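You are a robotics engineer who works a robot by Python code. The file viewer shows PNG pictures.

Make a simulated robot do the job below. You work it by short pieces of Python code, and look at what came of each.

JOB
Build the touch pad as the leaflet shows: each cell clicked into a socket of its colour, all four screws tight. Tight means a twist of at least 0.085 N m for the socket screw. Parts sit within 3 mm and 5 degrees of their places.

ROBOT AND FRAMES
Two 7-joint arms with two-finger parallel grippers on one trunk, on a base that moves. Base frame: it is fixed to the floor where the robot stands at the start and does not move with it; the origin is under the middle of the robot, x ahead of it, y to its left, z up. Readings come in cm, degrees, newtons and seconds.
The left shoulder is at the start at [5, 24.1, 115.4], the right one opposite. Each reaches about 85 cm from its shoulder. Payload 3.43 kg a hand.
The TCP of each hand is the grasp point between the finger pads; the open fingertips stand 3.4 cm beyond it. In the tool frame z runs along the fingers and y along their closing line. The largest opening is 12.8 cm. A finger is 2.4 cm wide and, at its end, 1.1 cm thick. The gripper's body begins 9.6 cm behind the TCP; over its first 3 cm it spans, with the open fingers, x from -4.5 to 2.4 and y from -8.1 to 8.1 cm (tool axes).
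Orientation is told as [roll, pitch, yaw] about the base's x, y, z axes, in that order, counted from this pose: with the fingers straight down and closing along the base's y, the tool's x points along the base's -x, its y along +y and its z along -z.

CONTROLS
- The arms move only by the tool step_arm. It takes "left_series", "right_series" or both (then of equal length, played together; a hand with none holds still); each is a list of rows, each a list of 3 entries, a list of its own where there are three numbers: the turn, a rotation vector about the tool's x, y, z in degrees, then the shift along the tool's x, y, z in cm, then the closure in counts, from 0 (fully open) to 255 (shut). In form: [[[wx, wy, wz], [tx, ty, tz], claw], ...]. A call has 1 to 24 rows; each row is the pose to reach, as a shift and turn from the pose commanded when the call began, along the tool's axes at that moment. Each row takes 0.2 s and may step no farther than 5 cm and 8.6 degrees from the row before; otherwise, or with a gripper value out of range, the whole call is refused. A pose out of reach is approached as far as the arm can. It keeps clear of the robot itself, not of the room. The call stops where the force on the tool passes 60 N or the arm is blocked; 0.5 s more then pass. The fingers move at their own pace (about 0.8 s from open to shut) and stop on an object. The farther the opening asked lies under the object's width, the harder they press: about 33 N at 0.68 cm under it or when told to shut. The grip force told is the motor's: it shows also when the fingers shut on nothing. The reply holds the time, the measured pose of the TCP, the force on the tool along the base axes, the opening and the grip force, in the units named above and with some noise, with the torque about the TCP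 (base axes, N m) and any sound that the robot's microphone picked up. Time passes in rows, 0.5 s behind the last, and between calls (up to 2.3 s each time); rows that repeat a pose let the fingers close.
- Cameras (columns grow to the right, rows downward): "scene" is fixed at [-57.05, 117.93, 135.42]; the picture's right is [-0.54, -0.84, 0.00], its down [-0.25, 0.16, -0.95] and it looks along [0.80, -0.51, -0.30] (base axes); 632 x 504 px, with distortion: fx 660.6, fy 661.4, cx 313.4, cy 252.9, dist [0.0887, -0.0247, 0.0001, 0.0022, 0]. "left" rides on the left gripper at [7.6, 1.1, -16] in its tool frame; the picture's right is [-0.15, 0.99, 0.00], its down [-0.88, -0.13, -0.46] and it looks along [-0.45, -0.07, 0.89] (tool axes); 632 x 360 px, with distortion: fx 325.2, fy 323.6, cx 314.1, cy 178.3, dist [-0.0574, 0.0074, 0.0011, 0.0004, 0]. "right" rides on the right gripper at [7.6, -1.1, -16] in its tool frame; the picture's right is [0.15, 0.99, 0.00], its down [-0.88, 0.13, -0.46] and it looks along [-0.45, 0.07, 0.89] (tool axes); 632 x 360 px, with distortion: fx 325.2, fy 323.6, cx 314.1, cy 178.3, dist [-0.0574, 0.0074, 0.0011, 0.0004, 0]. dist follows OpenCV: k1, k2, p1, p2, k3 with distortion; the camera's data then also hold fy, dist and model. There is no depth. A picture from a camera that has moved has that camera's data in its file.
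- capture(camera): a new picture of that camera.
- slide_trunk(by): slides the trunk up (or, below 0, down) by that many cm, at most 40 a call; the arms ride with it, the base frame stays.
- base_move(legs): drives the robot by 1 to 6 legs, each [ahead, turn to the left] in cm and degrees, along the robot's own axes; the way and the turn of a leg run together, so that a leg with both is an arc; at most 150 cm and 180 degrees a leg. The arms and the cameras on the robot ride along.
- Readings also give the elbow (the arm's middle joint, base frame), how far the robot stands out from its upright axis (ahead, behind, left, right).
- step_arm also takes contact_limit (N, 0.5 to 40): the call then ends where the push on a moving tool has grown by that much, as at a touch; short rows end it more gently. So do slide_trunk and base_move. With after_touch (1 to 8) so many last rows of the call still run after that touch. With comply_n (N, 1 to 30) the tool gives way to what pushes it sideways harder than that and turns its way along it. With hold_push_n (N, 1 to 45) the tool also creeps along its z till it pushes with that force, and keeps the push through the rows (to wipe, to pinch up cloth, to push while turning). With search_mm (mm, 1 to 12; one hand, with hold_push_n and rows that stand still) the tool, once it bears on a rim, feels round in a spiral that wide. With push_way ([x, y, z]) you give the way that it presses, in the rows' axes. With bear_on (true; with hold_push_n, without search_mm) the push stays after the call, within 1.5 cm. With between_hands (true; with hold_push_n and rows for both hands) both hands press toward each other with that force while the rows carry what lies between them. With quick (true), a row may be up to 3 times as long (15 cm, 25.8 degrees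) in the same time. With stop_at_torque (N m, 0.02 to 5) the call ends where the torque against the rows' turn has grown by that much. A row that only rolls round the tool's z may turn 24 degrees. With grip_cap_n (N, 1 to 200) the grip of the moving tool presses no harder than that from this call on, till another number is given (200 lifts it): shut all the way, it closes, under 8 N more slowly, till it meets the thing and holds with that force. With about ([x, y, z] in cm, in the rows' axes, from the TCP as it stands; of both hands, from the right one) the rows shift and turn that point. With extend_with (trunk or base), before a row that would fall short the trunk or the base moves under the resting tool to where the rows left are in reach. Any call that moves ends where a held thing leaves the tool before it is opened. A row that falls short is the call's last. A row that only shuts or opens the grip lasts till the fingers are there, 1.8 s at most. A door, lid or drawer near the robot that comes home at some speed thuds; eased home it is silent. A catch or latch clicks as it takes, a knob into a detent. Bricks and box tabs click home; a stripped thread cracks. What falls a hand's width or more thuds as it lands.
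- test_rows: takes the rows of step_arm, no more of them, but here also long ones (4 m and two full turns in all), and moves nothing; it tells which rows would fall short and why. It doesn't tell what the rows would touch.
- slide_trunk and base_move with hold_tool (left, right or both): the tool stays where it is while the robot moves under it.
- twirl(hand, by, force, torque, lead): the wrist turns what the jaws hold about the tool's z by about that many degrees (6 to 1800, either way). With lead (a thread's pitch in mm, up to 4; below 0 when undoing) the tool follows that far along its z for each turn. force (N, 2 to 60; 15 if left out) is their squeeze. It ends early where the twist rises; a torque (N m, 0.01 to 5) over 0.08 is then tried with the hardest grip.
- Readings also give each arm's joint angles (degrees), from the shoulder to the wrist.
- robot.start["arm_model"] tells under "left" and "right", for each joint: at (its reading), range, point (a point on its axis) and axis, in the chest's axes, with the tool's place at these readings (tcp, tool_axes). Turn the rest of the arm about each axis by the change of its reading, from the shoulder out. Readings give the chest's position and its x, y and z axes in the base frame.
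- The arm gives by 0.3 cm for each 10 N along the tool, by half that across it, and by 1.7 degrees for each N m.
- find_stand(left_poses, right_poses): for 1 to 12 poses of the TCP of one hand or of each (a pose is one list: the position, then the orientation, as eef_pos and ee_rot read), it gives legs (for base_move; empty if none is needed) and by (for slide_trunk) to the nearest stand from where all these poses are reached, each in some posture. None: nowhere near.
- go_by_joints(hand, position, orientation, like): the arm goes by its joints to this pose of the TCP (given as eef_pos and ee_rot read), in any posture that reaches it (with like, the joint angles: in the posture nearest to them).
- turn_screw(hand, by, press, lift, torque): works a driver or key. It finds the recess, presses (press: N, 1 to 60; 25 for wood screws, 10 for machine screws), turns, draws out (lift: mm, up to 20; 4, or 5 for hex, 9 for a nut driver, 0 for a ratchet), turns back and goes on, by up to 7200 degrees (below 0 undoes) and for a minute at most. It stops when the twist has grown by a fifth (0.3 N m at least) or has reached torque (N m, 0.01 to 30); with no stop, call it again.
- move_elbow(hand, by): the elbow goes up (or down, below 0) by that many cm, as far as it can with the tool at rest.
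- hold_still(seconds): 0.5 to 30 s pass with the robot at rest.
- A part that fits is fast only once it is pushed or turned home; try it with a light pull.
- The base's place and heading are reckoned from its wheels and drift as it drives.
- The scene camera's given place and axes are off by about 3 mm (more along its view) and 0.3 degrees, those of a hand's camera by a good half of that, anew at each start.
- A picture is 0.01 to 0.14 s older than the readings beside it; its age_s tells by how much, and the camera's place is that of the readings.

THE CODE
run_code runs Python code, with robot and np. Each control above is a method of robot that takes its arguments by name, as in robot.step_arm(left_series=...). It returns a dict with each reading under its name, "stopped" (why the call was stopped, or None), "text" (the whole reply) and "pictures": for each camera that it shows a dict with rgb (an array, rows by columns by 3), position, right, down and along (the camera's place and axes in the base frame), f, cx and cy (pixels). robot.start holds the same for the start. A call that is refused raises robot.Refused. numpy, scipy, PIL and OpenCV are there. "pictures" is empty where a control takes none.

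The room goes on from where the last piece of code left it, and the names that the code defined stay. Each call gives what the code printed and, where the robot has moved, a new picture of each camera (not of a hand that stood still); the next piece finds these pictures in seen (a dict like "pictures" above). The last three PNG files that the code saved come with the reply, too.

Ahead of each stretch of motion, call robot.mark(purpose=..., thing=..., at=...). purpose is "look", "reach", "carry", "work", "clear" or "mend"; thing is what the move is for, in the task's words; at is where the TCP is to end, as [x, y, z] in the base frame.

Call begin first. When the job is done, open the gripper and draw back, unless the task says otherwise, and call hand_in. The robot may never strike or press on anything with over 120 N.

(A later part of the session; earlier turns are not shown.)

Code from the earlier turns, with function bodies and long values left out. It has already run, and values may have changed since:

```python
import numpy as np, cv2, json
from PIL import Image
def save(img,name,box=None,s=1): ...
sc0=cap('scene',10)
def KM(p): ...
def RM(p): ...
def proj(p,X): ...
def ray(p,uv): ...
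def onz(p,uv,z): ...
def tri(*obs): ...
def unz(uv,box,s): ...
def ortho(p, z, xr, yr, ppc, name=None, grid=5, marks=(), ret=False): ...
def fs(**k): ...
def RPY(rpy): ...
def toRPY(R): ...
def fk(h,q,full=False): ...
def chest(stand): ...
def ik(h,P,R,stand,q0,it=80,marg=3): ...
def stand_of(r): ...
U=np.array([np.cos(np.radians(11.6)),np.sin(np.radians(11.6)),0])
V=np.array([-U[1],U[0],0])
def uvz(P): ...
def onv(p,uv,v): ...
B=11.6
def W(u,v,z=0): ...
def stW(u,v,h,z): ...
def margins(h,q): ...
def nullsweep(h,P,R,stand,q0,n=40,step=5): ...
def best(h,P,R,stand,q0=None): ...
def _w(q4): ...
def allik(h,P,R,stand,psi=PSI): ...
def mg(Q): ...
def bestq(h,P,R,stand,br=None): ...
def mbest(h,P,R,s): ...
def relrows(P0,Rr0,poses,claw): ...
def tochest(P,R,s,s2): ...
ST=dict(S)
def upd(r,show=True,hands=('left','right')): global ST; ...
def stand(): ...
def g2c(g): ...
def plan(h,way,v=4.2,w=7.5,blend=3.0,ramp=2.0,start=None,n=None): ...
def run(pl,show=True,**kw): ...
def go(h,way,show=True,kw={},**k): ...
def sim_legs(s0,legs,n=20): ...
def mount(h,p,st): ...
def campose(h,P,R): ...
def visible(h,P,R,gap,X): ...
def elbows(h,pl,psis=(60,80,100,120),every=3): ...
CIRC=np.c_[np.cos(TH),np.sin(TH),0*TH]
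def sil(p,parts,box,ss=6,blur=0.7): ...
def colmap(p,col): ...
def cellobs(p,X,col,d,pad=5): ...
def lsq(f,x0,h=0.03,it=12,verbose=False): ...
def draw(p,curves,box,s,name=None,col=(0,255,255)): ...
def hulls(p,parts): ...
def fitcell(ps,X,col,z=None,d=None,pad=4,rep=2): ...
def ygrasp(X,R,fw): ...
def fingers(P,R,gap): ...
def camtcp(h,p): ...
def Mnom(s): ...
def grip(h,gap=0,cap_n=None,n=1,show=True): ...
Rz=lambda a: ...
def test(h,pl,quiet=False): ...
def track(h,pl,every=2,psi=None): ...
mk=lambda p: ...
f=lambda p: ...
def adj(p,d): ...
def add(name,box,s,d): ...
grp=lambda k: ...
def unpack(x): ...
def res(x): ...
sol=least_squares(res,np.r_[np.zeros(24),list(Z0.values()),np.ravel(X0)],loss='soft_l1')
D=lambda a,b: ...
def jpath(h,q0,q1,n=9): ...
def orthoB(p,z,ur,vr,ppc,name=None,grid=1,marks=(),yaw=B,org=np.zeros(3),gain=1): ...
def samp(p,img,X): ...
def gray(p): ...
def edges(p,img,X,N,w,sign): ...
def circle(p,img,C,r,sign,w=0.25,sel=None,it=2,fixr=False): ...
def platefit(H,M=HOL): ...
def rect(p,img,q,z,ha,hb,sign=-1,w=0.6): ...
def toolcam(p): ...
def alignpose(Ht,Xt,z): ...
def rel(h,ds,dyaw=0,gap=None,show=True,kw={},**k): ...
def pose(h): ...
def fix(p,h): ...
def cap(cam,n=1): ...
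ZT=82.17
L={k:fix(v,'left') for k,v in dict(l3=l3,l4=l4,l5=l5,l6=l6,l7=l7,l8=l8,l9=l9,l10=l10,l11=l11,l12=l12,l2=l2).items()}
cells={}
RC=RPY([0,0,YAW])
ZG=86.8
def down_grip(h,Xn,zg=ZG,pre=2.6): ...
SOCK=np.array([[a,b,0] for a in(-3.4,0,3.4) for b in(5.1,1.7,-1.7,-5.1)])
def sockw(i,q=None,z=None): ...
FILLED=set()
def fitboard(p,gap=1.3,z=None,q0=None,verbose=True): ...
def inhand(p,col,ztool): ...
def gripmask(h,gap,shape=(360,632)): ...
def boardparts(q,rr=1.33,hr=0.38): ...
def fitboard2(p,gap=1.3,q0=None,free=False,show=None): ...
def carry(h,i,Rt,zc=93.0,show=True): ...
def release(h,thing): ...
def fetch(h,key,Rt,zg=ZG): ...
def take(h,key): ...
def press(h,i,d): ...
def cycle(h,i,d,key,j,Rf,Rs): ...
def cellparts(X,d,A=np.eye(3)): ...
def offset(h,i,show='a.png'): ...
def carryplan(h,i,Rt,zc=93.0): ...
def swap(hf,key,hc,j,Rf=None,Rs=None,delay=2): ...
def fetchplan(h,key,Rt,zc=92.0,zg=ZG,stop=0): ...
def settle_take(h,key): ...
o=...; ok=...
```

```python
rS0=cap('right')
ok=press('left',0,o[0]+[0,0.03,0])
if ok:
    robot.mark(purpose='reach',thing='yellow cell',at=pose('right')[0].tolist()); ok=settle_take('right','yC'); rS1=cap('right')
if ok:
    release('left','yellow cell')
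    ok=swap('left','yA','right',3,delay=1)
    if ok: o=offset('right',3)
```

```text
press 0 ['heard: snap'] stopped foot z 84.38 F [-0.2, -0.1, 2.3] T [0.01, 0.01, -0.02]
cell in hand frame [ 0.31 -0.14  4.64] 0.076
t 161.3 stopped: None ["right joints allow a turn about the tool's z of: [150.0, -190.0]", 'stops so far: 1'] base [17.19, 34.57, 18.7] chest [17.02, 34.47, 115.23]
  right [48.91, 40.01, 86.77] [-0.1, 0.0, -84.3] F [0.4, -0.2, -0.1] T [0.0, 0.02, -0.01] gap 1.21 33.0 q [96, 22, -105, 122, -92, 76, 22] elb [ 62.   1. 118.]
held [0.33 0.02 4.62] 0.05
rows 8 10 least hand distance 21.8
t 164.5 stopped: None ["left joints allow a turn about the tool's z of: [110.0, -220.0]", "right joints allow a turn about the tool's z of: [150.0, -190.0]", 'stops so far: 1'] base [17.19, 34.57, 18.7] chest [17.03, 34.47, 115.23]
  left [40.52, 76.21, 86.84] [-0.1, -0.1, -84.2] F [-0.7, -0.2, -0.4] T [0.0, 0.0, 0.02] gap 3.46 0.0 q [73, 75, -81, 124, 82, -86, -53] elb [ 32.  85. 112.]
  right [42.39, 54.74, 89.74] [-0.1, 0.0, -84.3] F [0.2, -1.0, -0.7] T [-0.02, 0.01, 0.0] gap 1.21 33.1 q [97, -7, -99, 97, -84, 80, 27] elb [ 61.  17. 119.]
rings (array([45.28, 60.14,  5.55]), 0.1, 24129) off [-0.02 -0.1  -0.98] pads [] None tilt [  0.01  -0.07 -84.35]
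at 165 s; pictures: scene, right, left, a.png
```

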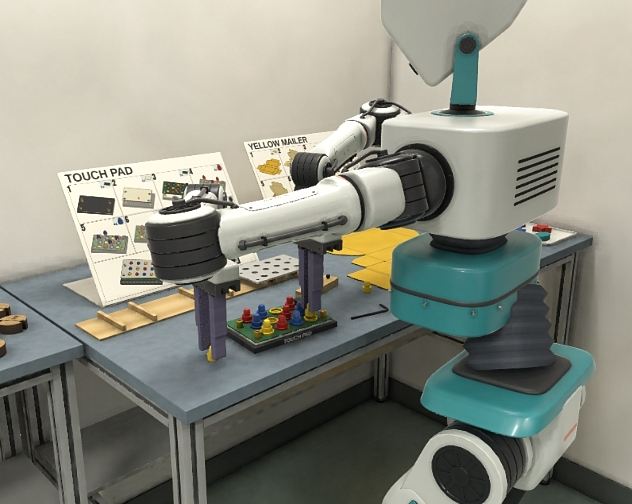

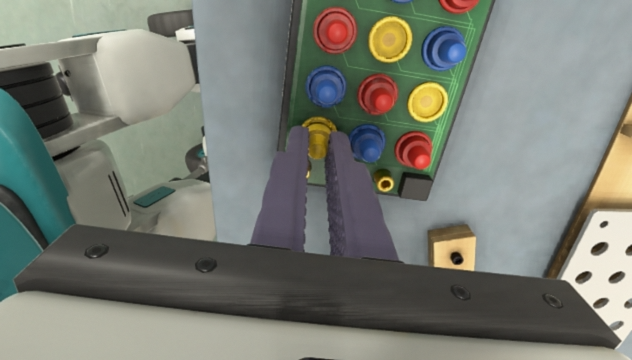

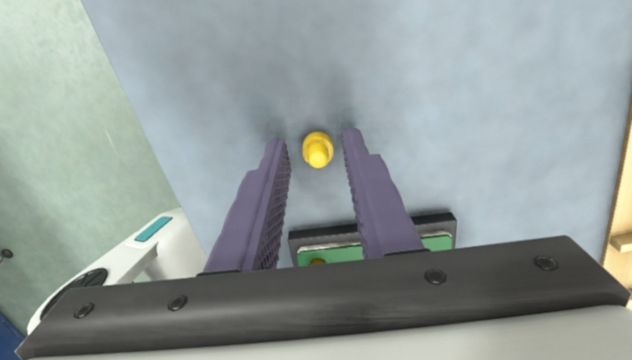

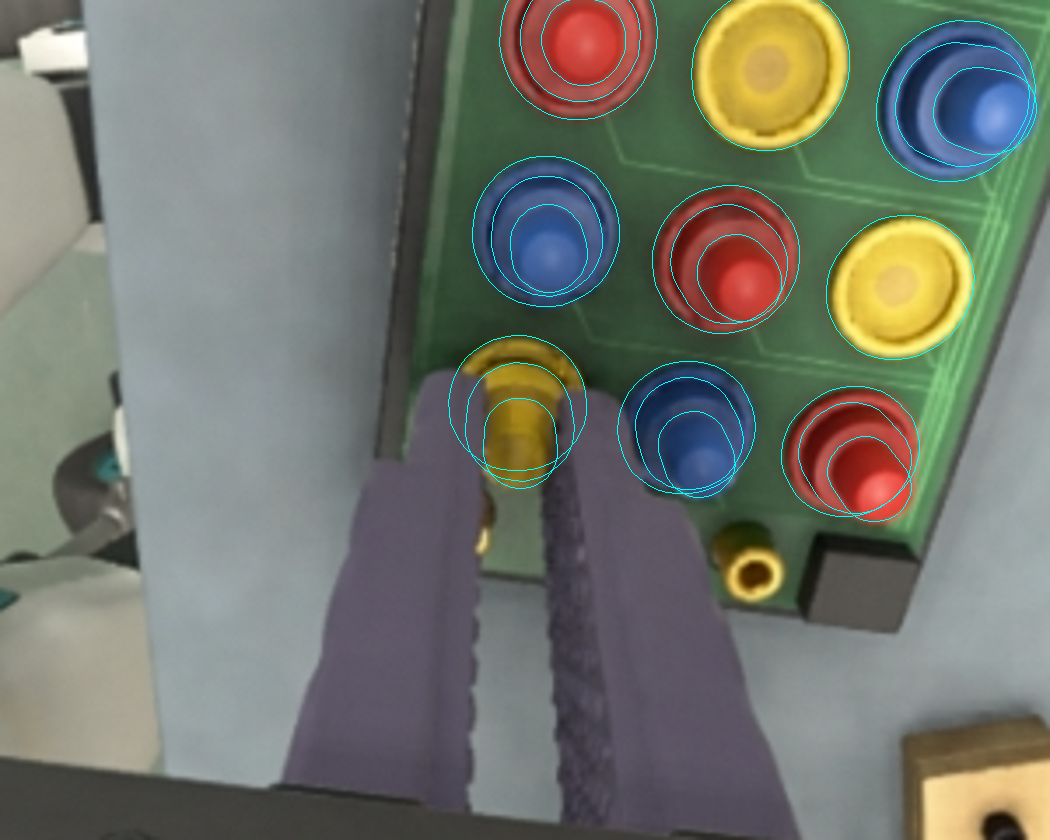

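```python
cells['yD']=cells['yD']+[0.02,0.22,0]
ok=press('right',3,o[0])
if ok:
    robot.mark(purpose='reach',thing='yellow cell',at=pose('left')[0].tolist()); ok=settle_take('left','yA')
if ok:
    release('right','yellow cell')
    ok=swap('right','yD','left',5,delay=2)
    if ok: o=offset('left',5)
```

```text
press 3 ['heard: snap'] stopped foot z 84.22 F [0.0, 3.1, 1.3] T [-0.03, 0.06, 0.03]
cell in hand frame [-0.07  0.09  4.56] 0.081
t 167.9 stopped: None ["left joints allow a turn about the tool's z of: [110.0, -220.0]", 'stops so far: 1'] base [17.19, 34.57, 18.7] chest [17.14, 34.53, 115.07]
  left [40.54, 76.24, 86.84] [-0.1, -0.1, -84.2] F [-0.1, -0.2, 0.5] T [0.0, 0.0, -0.01] gap 1.19 33.3 q [73, 75, -81, 124, 82, -87, -53] elb [ 31.  85. 112.]
held [-0.12 -0.01  4.61] 0.04
rows 11 11 least hand distance 21.8
t 171.8 stopped: None ["left joints allow a turn about the tool's z of: [140.0, -200.0]", "right joints allow a turn about the tool's z of: [160.0, -180.0]", 'stops so far: 1'] base [17.19, 34.57, 18.7] chest [17.14, 34.56, 114.77]
  right [52.91, 33.21, 86.99] [0.1, -0.2, -84.4] F [-0.8, -0.1, 0.6] T [0.01, -0.03, 0.02] gap 3.45 0.0 q [97, 38, -106, 127, -93, 77, 11] elb [ 59.  -7. 118.]
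  left [45.1, 62.05, 89.73] [-0.1, -0.1, -84.2] F [0.3, -0.1, 0.2] T [-0.01, 0.0, 0.02] gap 1.19 33.1 q [78, 48, -80, 126, 85, -95, -26] elb [ 45.  79. 111.]
rings (array([45.21, 60.16,  5.55]), 0.11, 13330) off [-0.06 -0.1  -1.1 ] pads [] None tilt [ -0.1   -0.29 -84.05]
at 172 s; pictures: scene, right, left, a.png
```

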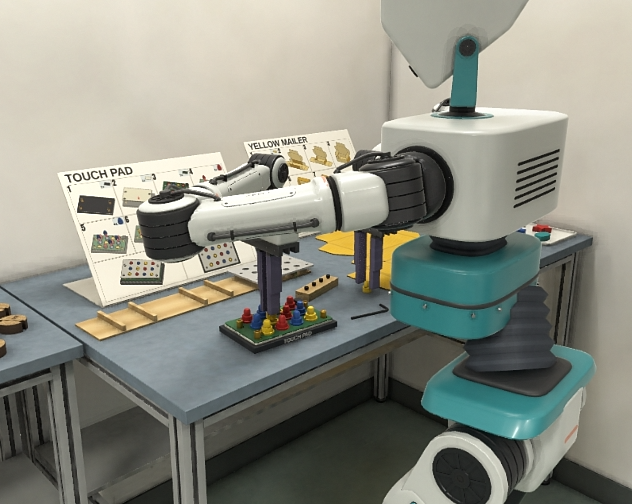

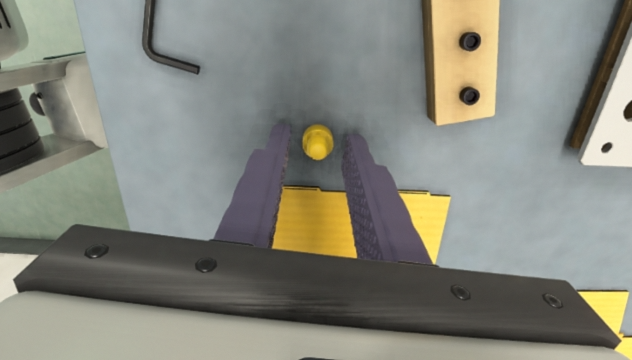

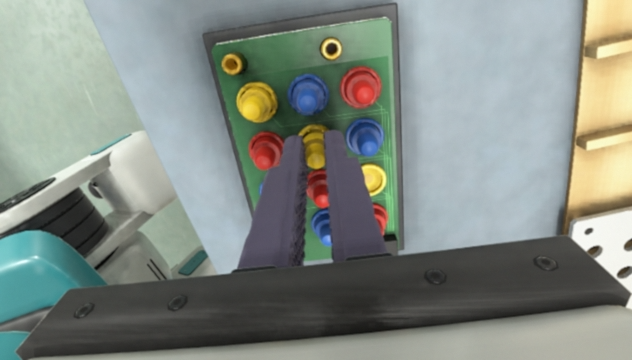

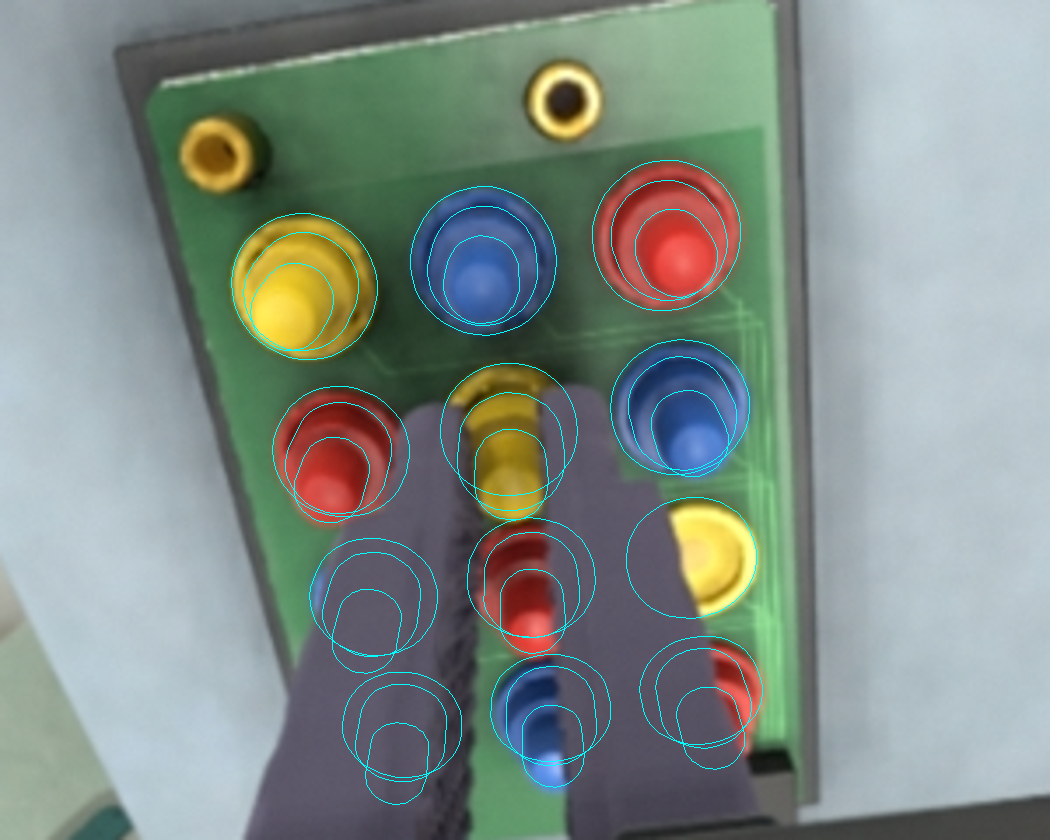

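```python
rS2=cap('right')
ok=press('left',5,o[0])
if ok:
    robot.mark(purpose='reach',thing='yellow cell',at=pose('right')[0].tolist()); ok=settle_take('right','yD')
def leafview(p,name,vr=(24,69),sr=(0,31),ppc=28,u0=91.0,ang=30):
    vs=vr[1]-np.arange(int((vr[1]-vr[0])*ppc))/ppc; ss=sr[1]-np.arange(int((sr[1]-sr[0])*ppc))/ppc
    X=W(u0,0,ZT)+vs[None,:,None]*V+ss[:,None,None]*(U*np.sin(np.radians(ang))+[0,0,np.cos(np.radians(ang))])
    uv=proj(p,X).astype(np.float32); Image.fromarray(cv2.remap(p['rgb'],uv[...,0],uv[...,1],cv2.INTER_CUBIC)).save(name)
leafview(adj(sc0,sol.x[12:18]),'a.png'); leafview(L['l9'],'b.png')
save(rS0['rgb'],'c.png',(430,20,540,240),5)
```

```text
press 5 ['heard: snap'] stopped foot z 84.19 F [0.3, 0.6, 0.8] T [0.01, -0.06, 0.04]
cell in hand frame [ 0.02 -0.01  4.72] 0.076
t 175.6 stopped: None ["right joints allow a turn about the tool's z of: [160.0, -180.0]", 'stops so far: 1'] base [17.19, 34.57, 18.7] chest [17.15, 34.56, 114.77]
  right [52.81, 33.5, 86.71] [0.2, -0.2, -84.4] F [-1.1, 0.0, -0.4] T [0.02, 0.04, 0.0] gap 1.22 33.1 q [97, 38, -107, 126, -93, 77, 12] elb [ 59.  -7. 117.]
held [0.06 0.02 4.63] 0.05
at 176 s; pictures: scene, right, left, a.png, b.png, c.png
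```

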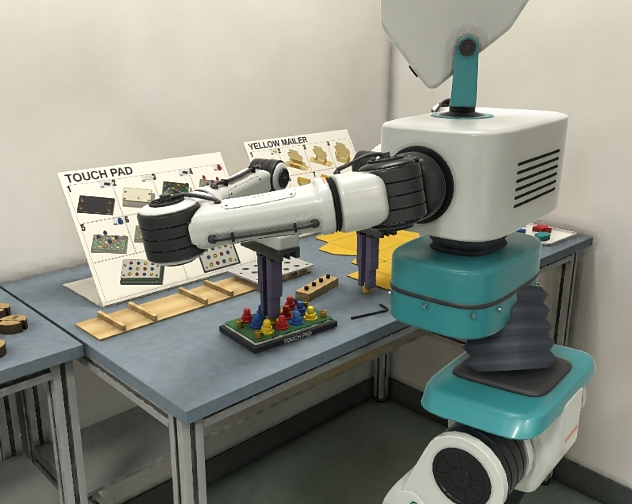

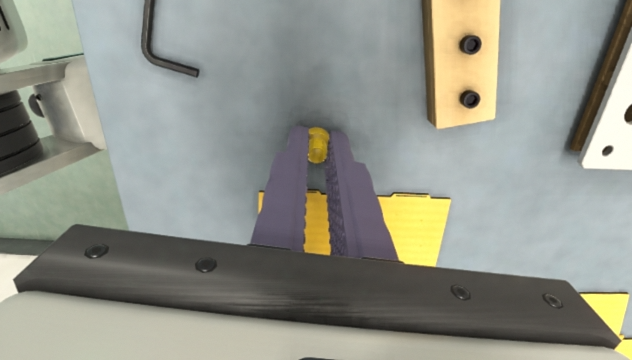

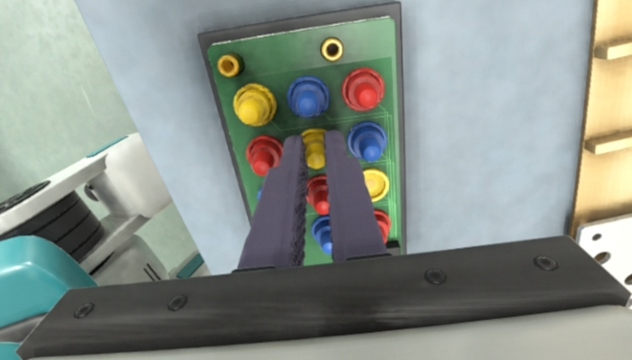

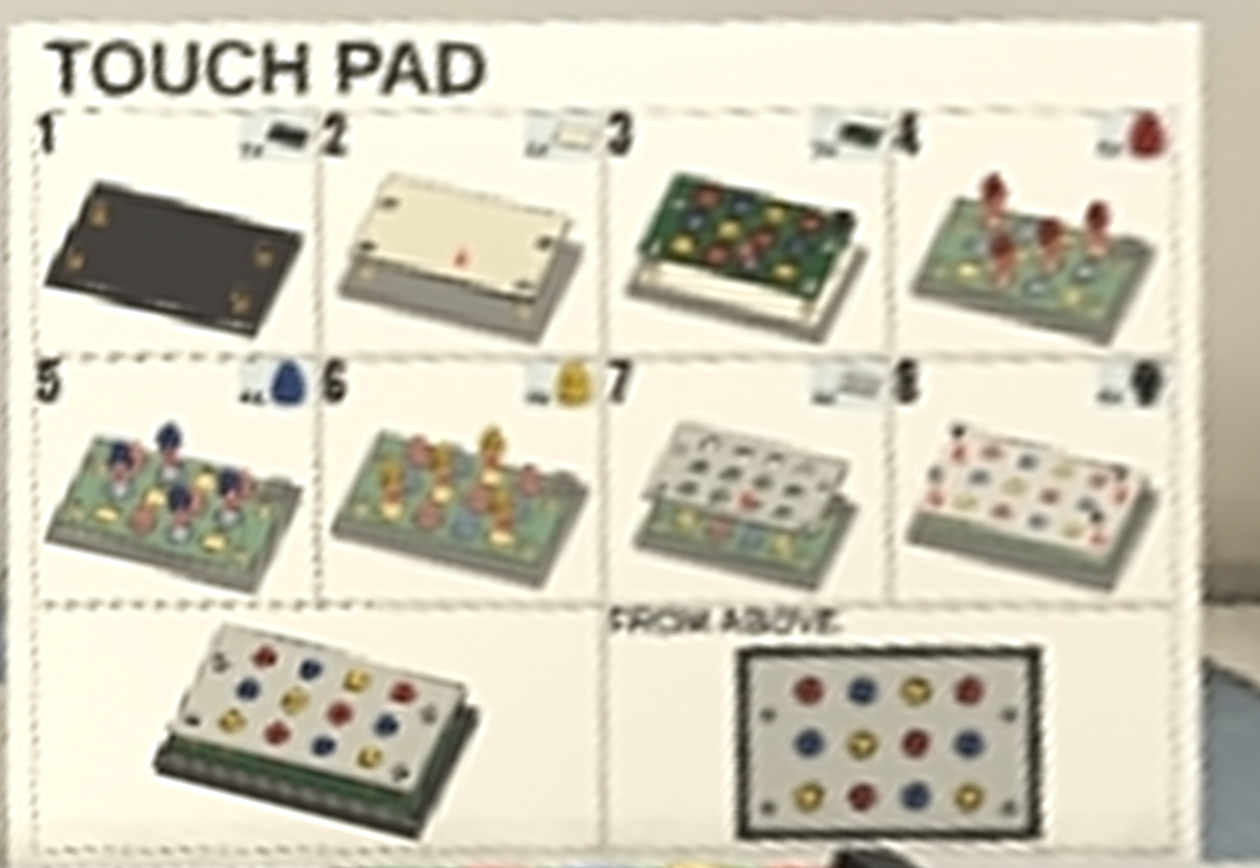

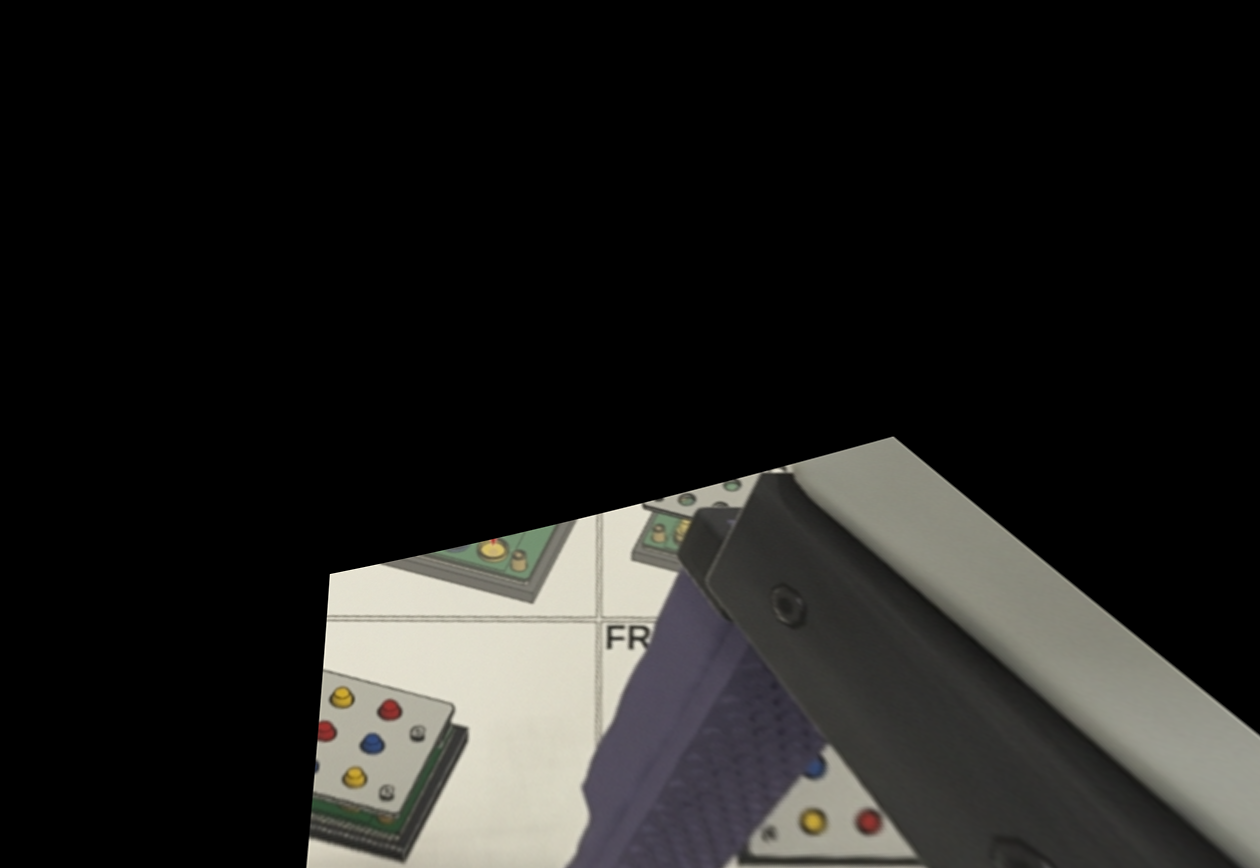

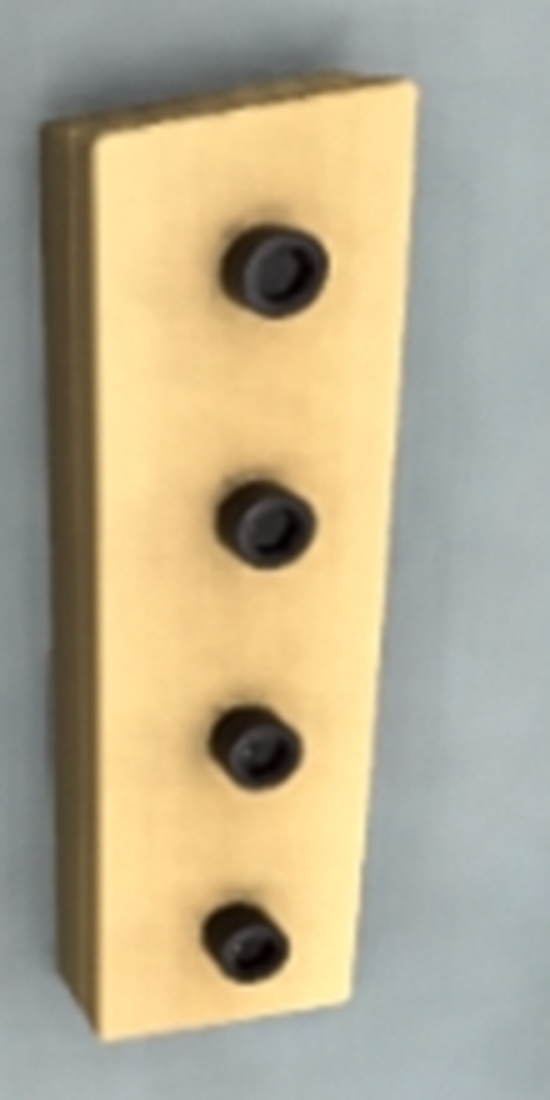

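```python
release('left','yellow cell')
P,R=pose('left'); PWL=W(59,73,96)
pf=plan('left',[(np.r_[P[:2],92],R,None),(PWL,RC,3.0)],blend=3,v=3.5)
pc,PT_=carryplan('right',10,RC)
print(len(pf[0]),len(pc[0]))
if test('left',pf,True) and test('right',pc,True):
    robot.mark(purpose='carry',thing='yellow cell',at=(PT_-[0,0,1]).tolist())
    r=run({'left':pf,'right':pc}); o=offset('right',10)
```

```text
10 12
test right right hand would fall short: row 8, 9, 10, 11, 12 (row 8: the arm would meet the other arm; short by 2.0 cm and 0.0 degrees; no clear posture reaches the last pose from here; it does with the base 10.0 cm ahead and 0.0 to the left; it does with the tool turned by [-1.0, 15.0, 0.0] degrees about the base axes; with extend_with the robot looks for a place from which the rows are in reach)
at 177 s; pictures: scene, left
```

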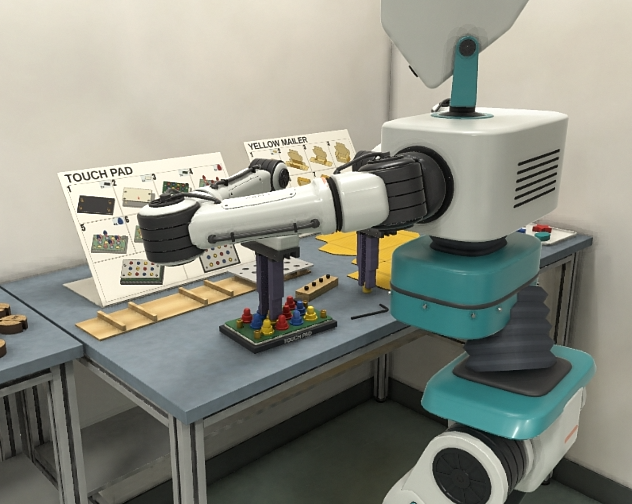

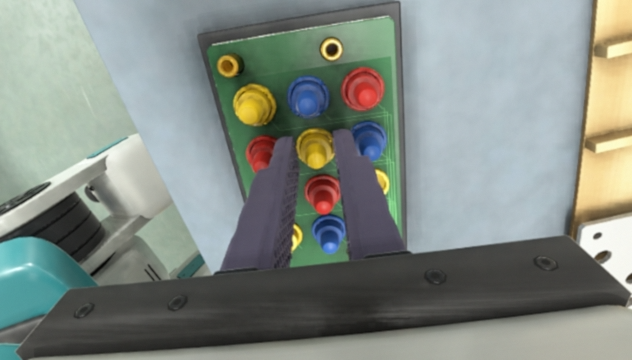

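```python
def test2(pl):
    n=max(len(p[0]) for p in pl.values()); idx=np.unique(np.linspace(0,n-1,min(24,n)).round().astype(int))
    a={h+'_series':relrows(*pose(h),[p[0][min(i,len(p[0])-1)] for i in idx],[p[1][min(i,len(p[0])-1)] for i in idx]) for h,p in pl.items()}
    t=robot.test_rows(**a)['text']; ok='every row is in reach' in t
    if not ok: print(t)
    return ok
PWL=W(59,75,96); pf=plan('left',[(np.r_[P[:2],92],R,None),(PWL,RC,3.0)],blend=3,v=3.8)
if test2({'left':pf,'right':pc}):
    robot.mark(purpose='carry',thing='yellow cell',at=(PT_-[0,0,1]).tolist())
    r=run({'left':pf,'right':pc}); o=offset('right',10)
```

```text
t 179.5 stopped: None ["left joints allow a turn about the tool's z of: [100.0, -240.0]", "right joints allow a turn about the tool's z of: [160.0, -180.0]", 'stops so far: 1'] base [17.19, 34.57, 18.7] chest [17.11, 34.51, 114.93]
  left [42.69, 85.12, 96.2] [0.1, 0.3, -84.5] F [0.7, -0.5, 0.3] T [-0.03, 0.0, -0.02] gap 2.91 0.1 q [82, 76, -72, 108, 91, -100, -71] elb [ 31.  85. 114.]
  right [48.9, 58.93, 89.65] [-0.2, 0.0, -84.4] F [0.5, 0.2, 0.2] T [0.01, 0.0, 0.01] gap 1.22 32.7 q [96, -10, -99, 79, -82, 81, 11] elb [ 61.  18. 117.]
rings (array([45.26, 60.16,  5.55]), 0.1, 25638) off [-0.12 -0.06 -0.96] pads [] None tilt [ -0.05  -0.02 -84.45]
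at 179 s; pictures: scene, right, left, a.png
```

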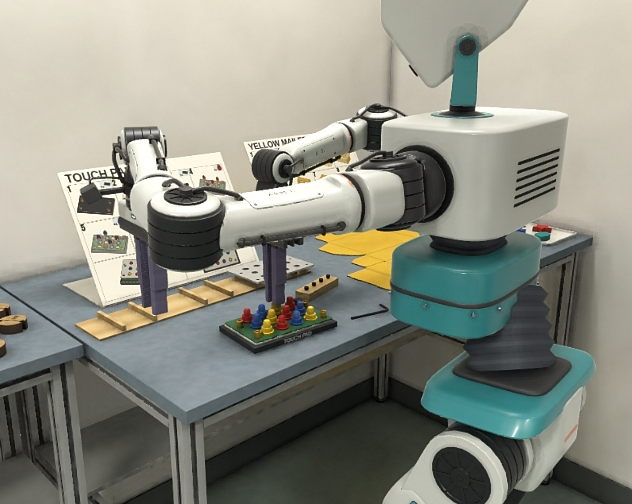

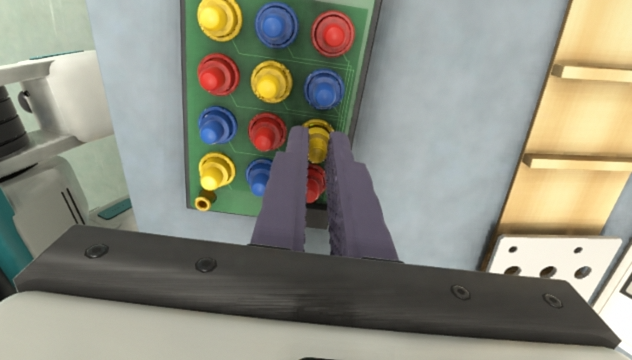

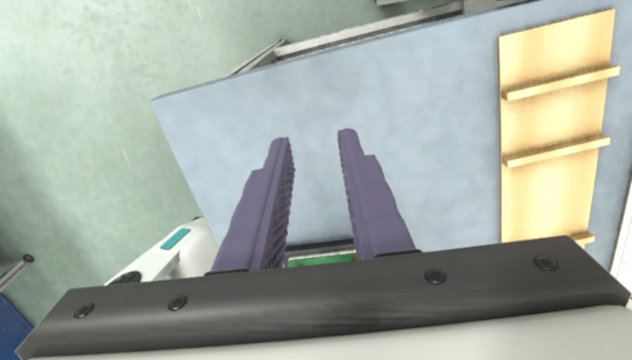

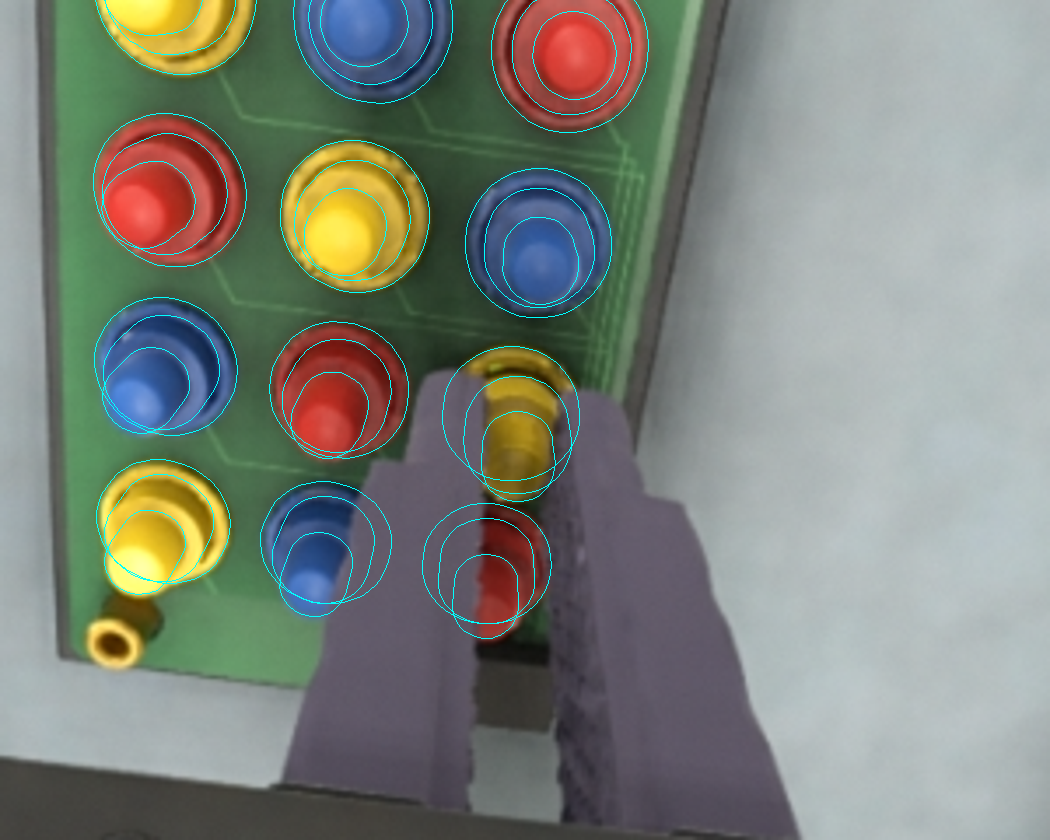

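```python
ok=press('right',10,o[0])
if ok:
    release('right','yellow cell')
    P,R=pose('right'); CC=W(80.9,30.85,0); RCv=RPY([0,0,11.8-90]); PH=W(80.85,31.8,91.7)
    pl=plan('right',[(np.r_[P[:2],92.3],R,None),(np.r_[P[:2],93.5]+Rz(B)@[3,-2.5,0],R,7),(PH+Rz(B)@[-2,1.5,1.7],RCv,12.8),(PH,RCv,12.8)],blend=2.5,v=3.5)
    if test('right',pl,True):
        robot.mark(purpose='reach',thing='grey cover',at=(CC+[0,0,87]).tolist())
        r=run({'right':pl},grip_cap_n=200); rc0=cap('right')
        orthoB(rc0,84.25,(72,90),(18,42),56,'a.png',2)
        sc=cap('scene'); save(sc['rgb'],'b.png',(205,245,355,365),8)
print(sorted(FILLED))
```

```text
press 10 ['heard: snap'] stopped foot z 84.27 F [0.3, 0.7, 1.2] T [0.02, -0.04, 0.0]
t 185.6 stopped: None ["right joints allow a turn about the tool's z of: [210.0, -130.0]", 'stops so far: 1'] base [17.19, 34.57, 18.7] chest [17.11, 34.51, 114.93]
  right [72.78, 47.38, 91.48] [-0.2, -0.1, -78.0] F [-0.4, 0.6, -0.6] T [-0.03, 0.01, 0.0] gap 12.63 0.0 q [94, 9, -98, 59, -82, 86, -34] elb [ 63.   8. 117.]
[0, 1, 2, 3, 4, 5, 6, 7, 8, 9, 10, 11]
at 186 s; pictures: scene, right, a.png, b.png
```

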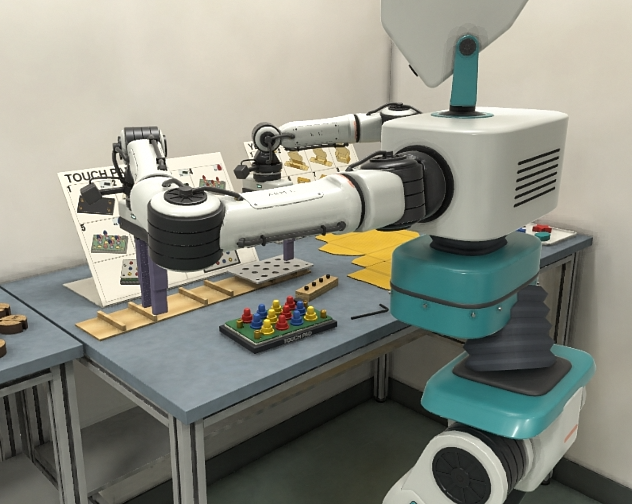

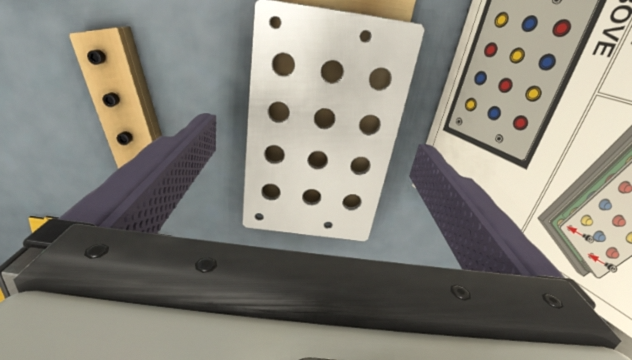

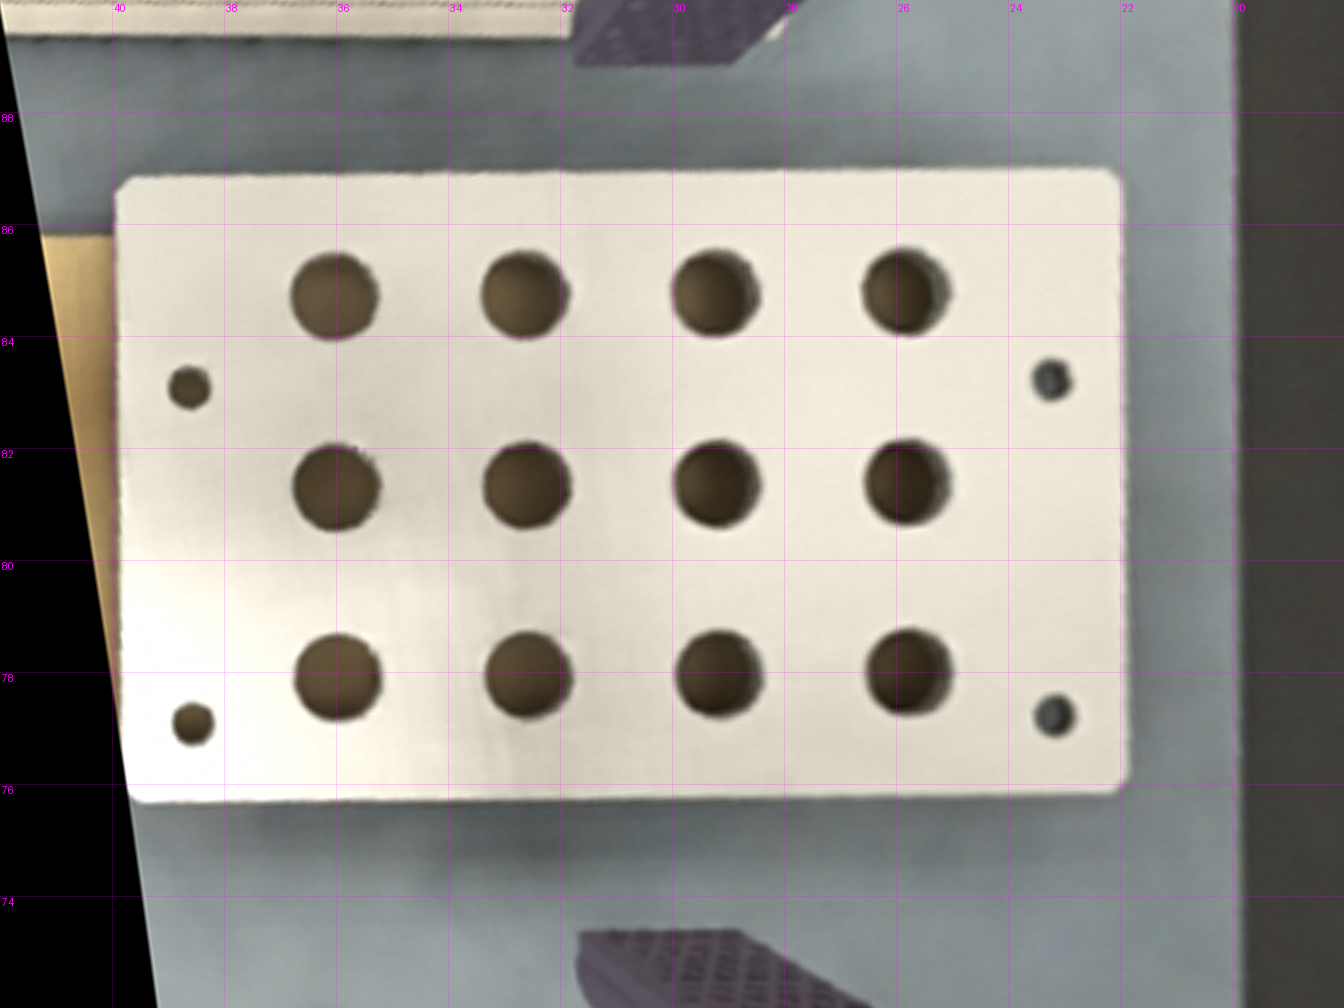

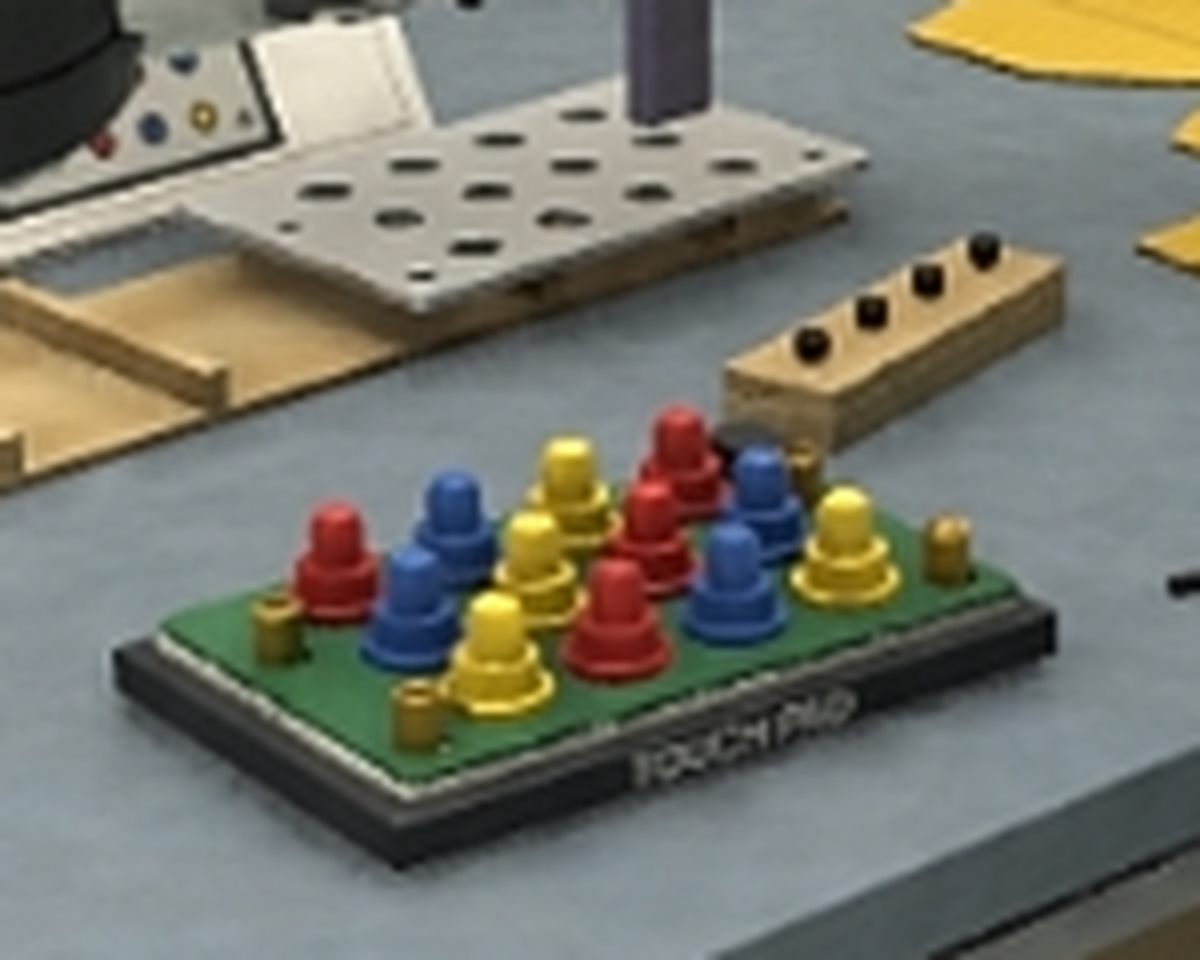

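```python
HOL=np.array([[-4.2,7.7,0],[-4.2,-7.7,0],[1.8,7.7,0],[1.8,-7.7,0]])
CM=np.r_[HOL,SOCK]; CRAD=[0.39]*4+[0.79]*12
def fitcover(p,q0,z,gap,ids=range(16),w=0.3):
    h=p['cam']; P,R=camtcp(h,p); pts=[];idx=[];rs=[]
    for i in ids:
        X=Rz(q0[2])@CM[i]+[q0[0],q0[1],z]
        if not all(visible(h,P,R,gap,X+d)[1]=='ok' for d in CIRC[::5]*(CRAD[i]+.15)): continue
        C,r_,e=circle(p,gray(p),X,CRAD[i],1,w,it=3)
        if e<0.02 and abs(r_-CRAD[i])<0.07: pts.append(C); idx.append(i); rs.append(r_)
    pts=np.array(pts); q,e=platefit(pts,CM[idx]); sc_=np.sqrt(((pts-pts.mean(0))**2).sum()/((CM[idx]-CM[idx].mean(0))**2).sum())
    zs=p['position'][2]-(p['position'][2]-z)/sc_
    print('cover',q,idx,'res',np.abs(e).max(),'z from scale',round(zs,2),np.round(rs[:5],2)); return q,zs
q0=np.r_[W(81.35,30.9)[:2],12.1]; qc,zc=fitcover(rc0,q0,84.25,12.6); print(rect(rc0,gray(rc0),qc,84.25,5.6,9))
RCv=RPY([0,0,qc[2]-90]); P,R=camtcp('right',rc0); Pm,Rm=pose('right')
PG=np.r_[qc[:2]+(Pm-P)[:2],86.9]
r=go('right',[(PG+[0,0,2.3],RCv,12.8),(PG,RCv,12.4)],v=1.2,kw=dict(contact_limit=5),blend=1)
if not r['stopped']:
    r=grip('right',0,28)
    rc1=cap('right'); qc1,zc1=fitcover(rc1,qc,84.25,11.1); P,R=camtcp('right',rc1)
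    qc1,_=fitcover(rc1,qc1,zc1,11.1)
    HC=(CM@Rz(qc1[2]).T+[qc1[0],qc1[1],zc1]-P)@R; print(HC[:4])
```

```text
cover [73.48 46.63 12.12] [0, 1, 2, 3, 4, 5, 6, 7, 8, 9, 10, 11, 12, 13, 14, 15] res 0.01 z from scale 84.25 [0.38 0.37 0.38 0.36 0.79]
[(5.59, -0.03), (5.59, 0.02), (8.98, 0.12), (8.98, 0.14)]
t 188.2 stopped: None ["right joints allow a turn about the tool's z of: [210.0, -130.0]", 'stops so far: 1'] base [17.19, 34.57, 18.7] chest [17.11, 34.51, 114.93]
  right [73.38, 46.9, 86.89] [-0.2, -0.1, -78.0] F [-0.2, -0.5, -0.3] T [-0.01, -0.02, -0.02] gap 12.63 0.1 q [90, 10, -100, 58, -85, 82, -35] elb [ 62.   8. 115.]
t 189.1 stopped: None ["right joints allow a turn about the tool's z of: [210.0, -130.0]", 'stops so far: 1'] base [17.19, 34.57, 18.7] chest [17.1, 34.51, 114.93]
  right [73.14, 46.86, 86.9] [0.1, 0.1, -77.9] F [0.5, 0.0, 0.4] T [-0.1, 0.06, 0.0] gap 11.17 25.8 q [90, 10, -100, 59, -85, 82, -35] elb [ 63.   8. 115.]
cover [73.29 46.55 12.14] [2, 4, 5, 6, 7, 8, 9, 10, 11, 12, 13, 14, 15] res 0.02 z from scale 84.21 [0.39 0.8  0.78 0.78 0.78]
cover [73.29 46.53 12.14] [2, 4, 5, 6, 7, 8, 9, 10, 11, 12, 13, 14, 15] res 0.02 z from scale 84.21 [0.39 0.8  0.78 0.78 0.78]
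[[ 7.5  -4.27  2.75]
 [-7.9  -4.26  2.73]
 [ 7.51  1.73  2.76]
 [-7.89  1.74  2.74]]
at 189 s; pictures: scene, right
```

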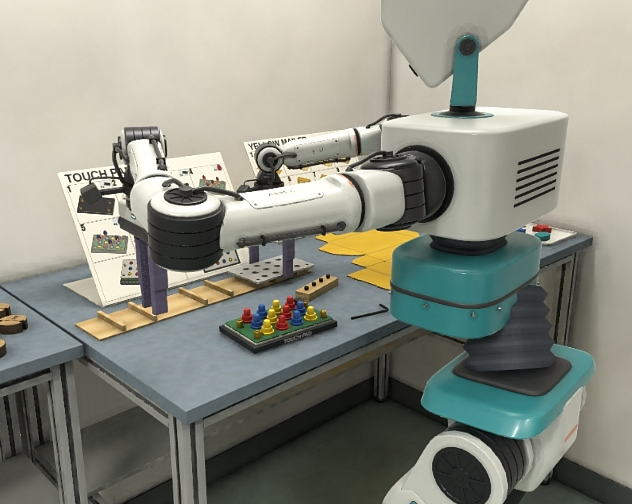

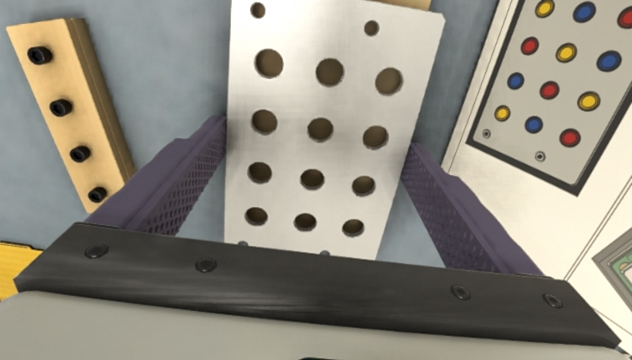

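```python
PQ=np.array([45.27,60.22,5.52]); Xt=CM@Rz(PQ[2]).T+[PQ[0],PQ[1],0]
PP,yaw,e=alignpose(HC,Xt,90.35); RP=RPY([0,0,yaw]); print(PP,yaw)
P,R=pose('right')
pl=plan('right',[(P+[-0.3,0,5.5],R),(PP+[1.5,-0.8,3.0],RP),(PP,RP)],blend=3,v=3.5)
if test('right',pl):
    robot.mark(purpose='carry',thing='grey cover',at=[PP[0],PP[1],88.7])
    r=run({'right':pl}); rc2=cap('right'); P,R=camtcp('right',rc2); Hn=HC@R.T+P
    orthoB(rc2,86.5,(50,63),(39,61),66,'a.png',1,[np.r_[h,0.62] for h in Hn[4:]])
    sc=cap('scene'); save(sc['rgb'],'b.png',(205,275,355,365),8)
```

```text
[45.31 60.42 90.35] -84.52702365986927
test right every row is in reach
t 192.2 stopped: None ["right joints allow a turn about the tool's z of: [150.0, -180.0]", 'stops so far: 1'] base [17.19, 34.57, 18.7] chest [17.14, 34.59, 115.11]
  right [45.54, 60.41, 90.34] [-0.3, 0.2, -84.2] F [-0.1, 0.3, -2.5] T [0.0, 0.01, 0.04] gap 11.18 25.8 q [96, -14, -98, 79, -82, 82, 15] elb [ 60.  20. 118.]
at 192 s; pictures: scene, right, a.png, b.png
```

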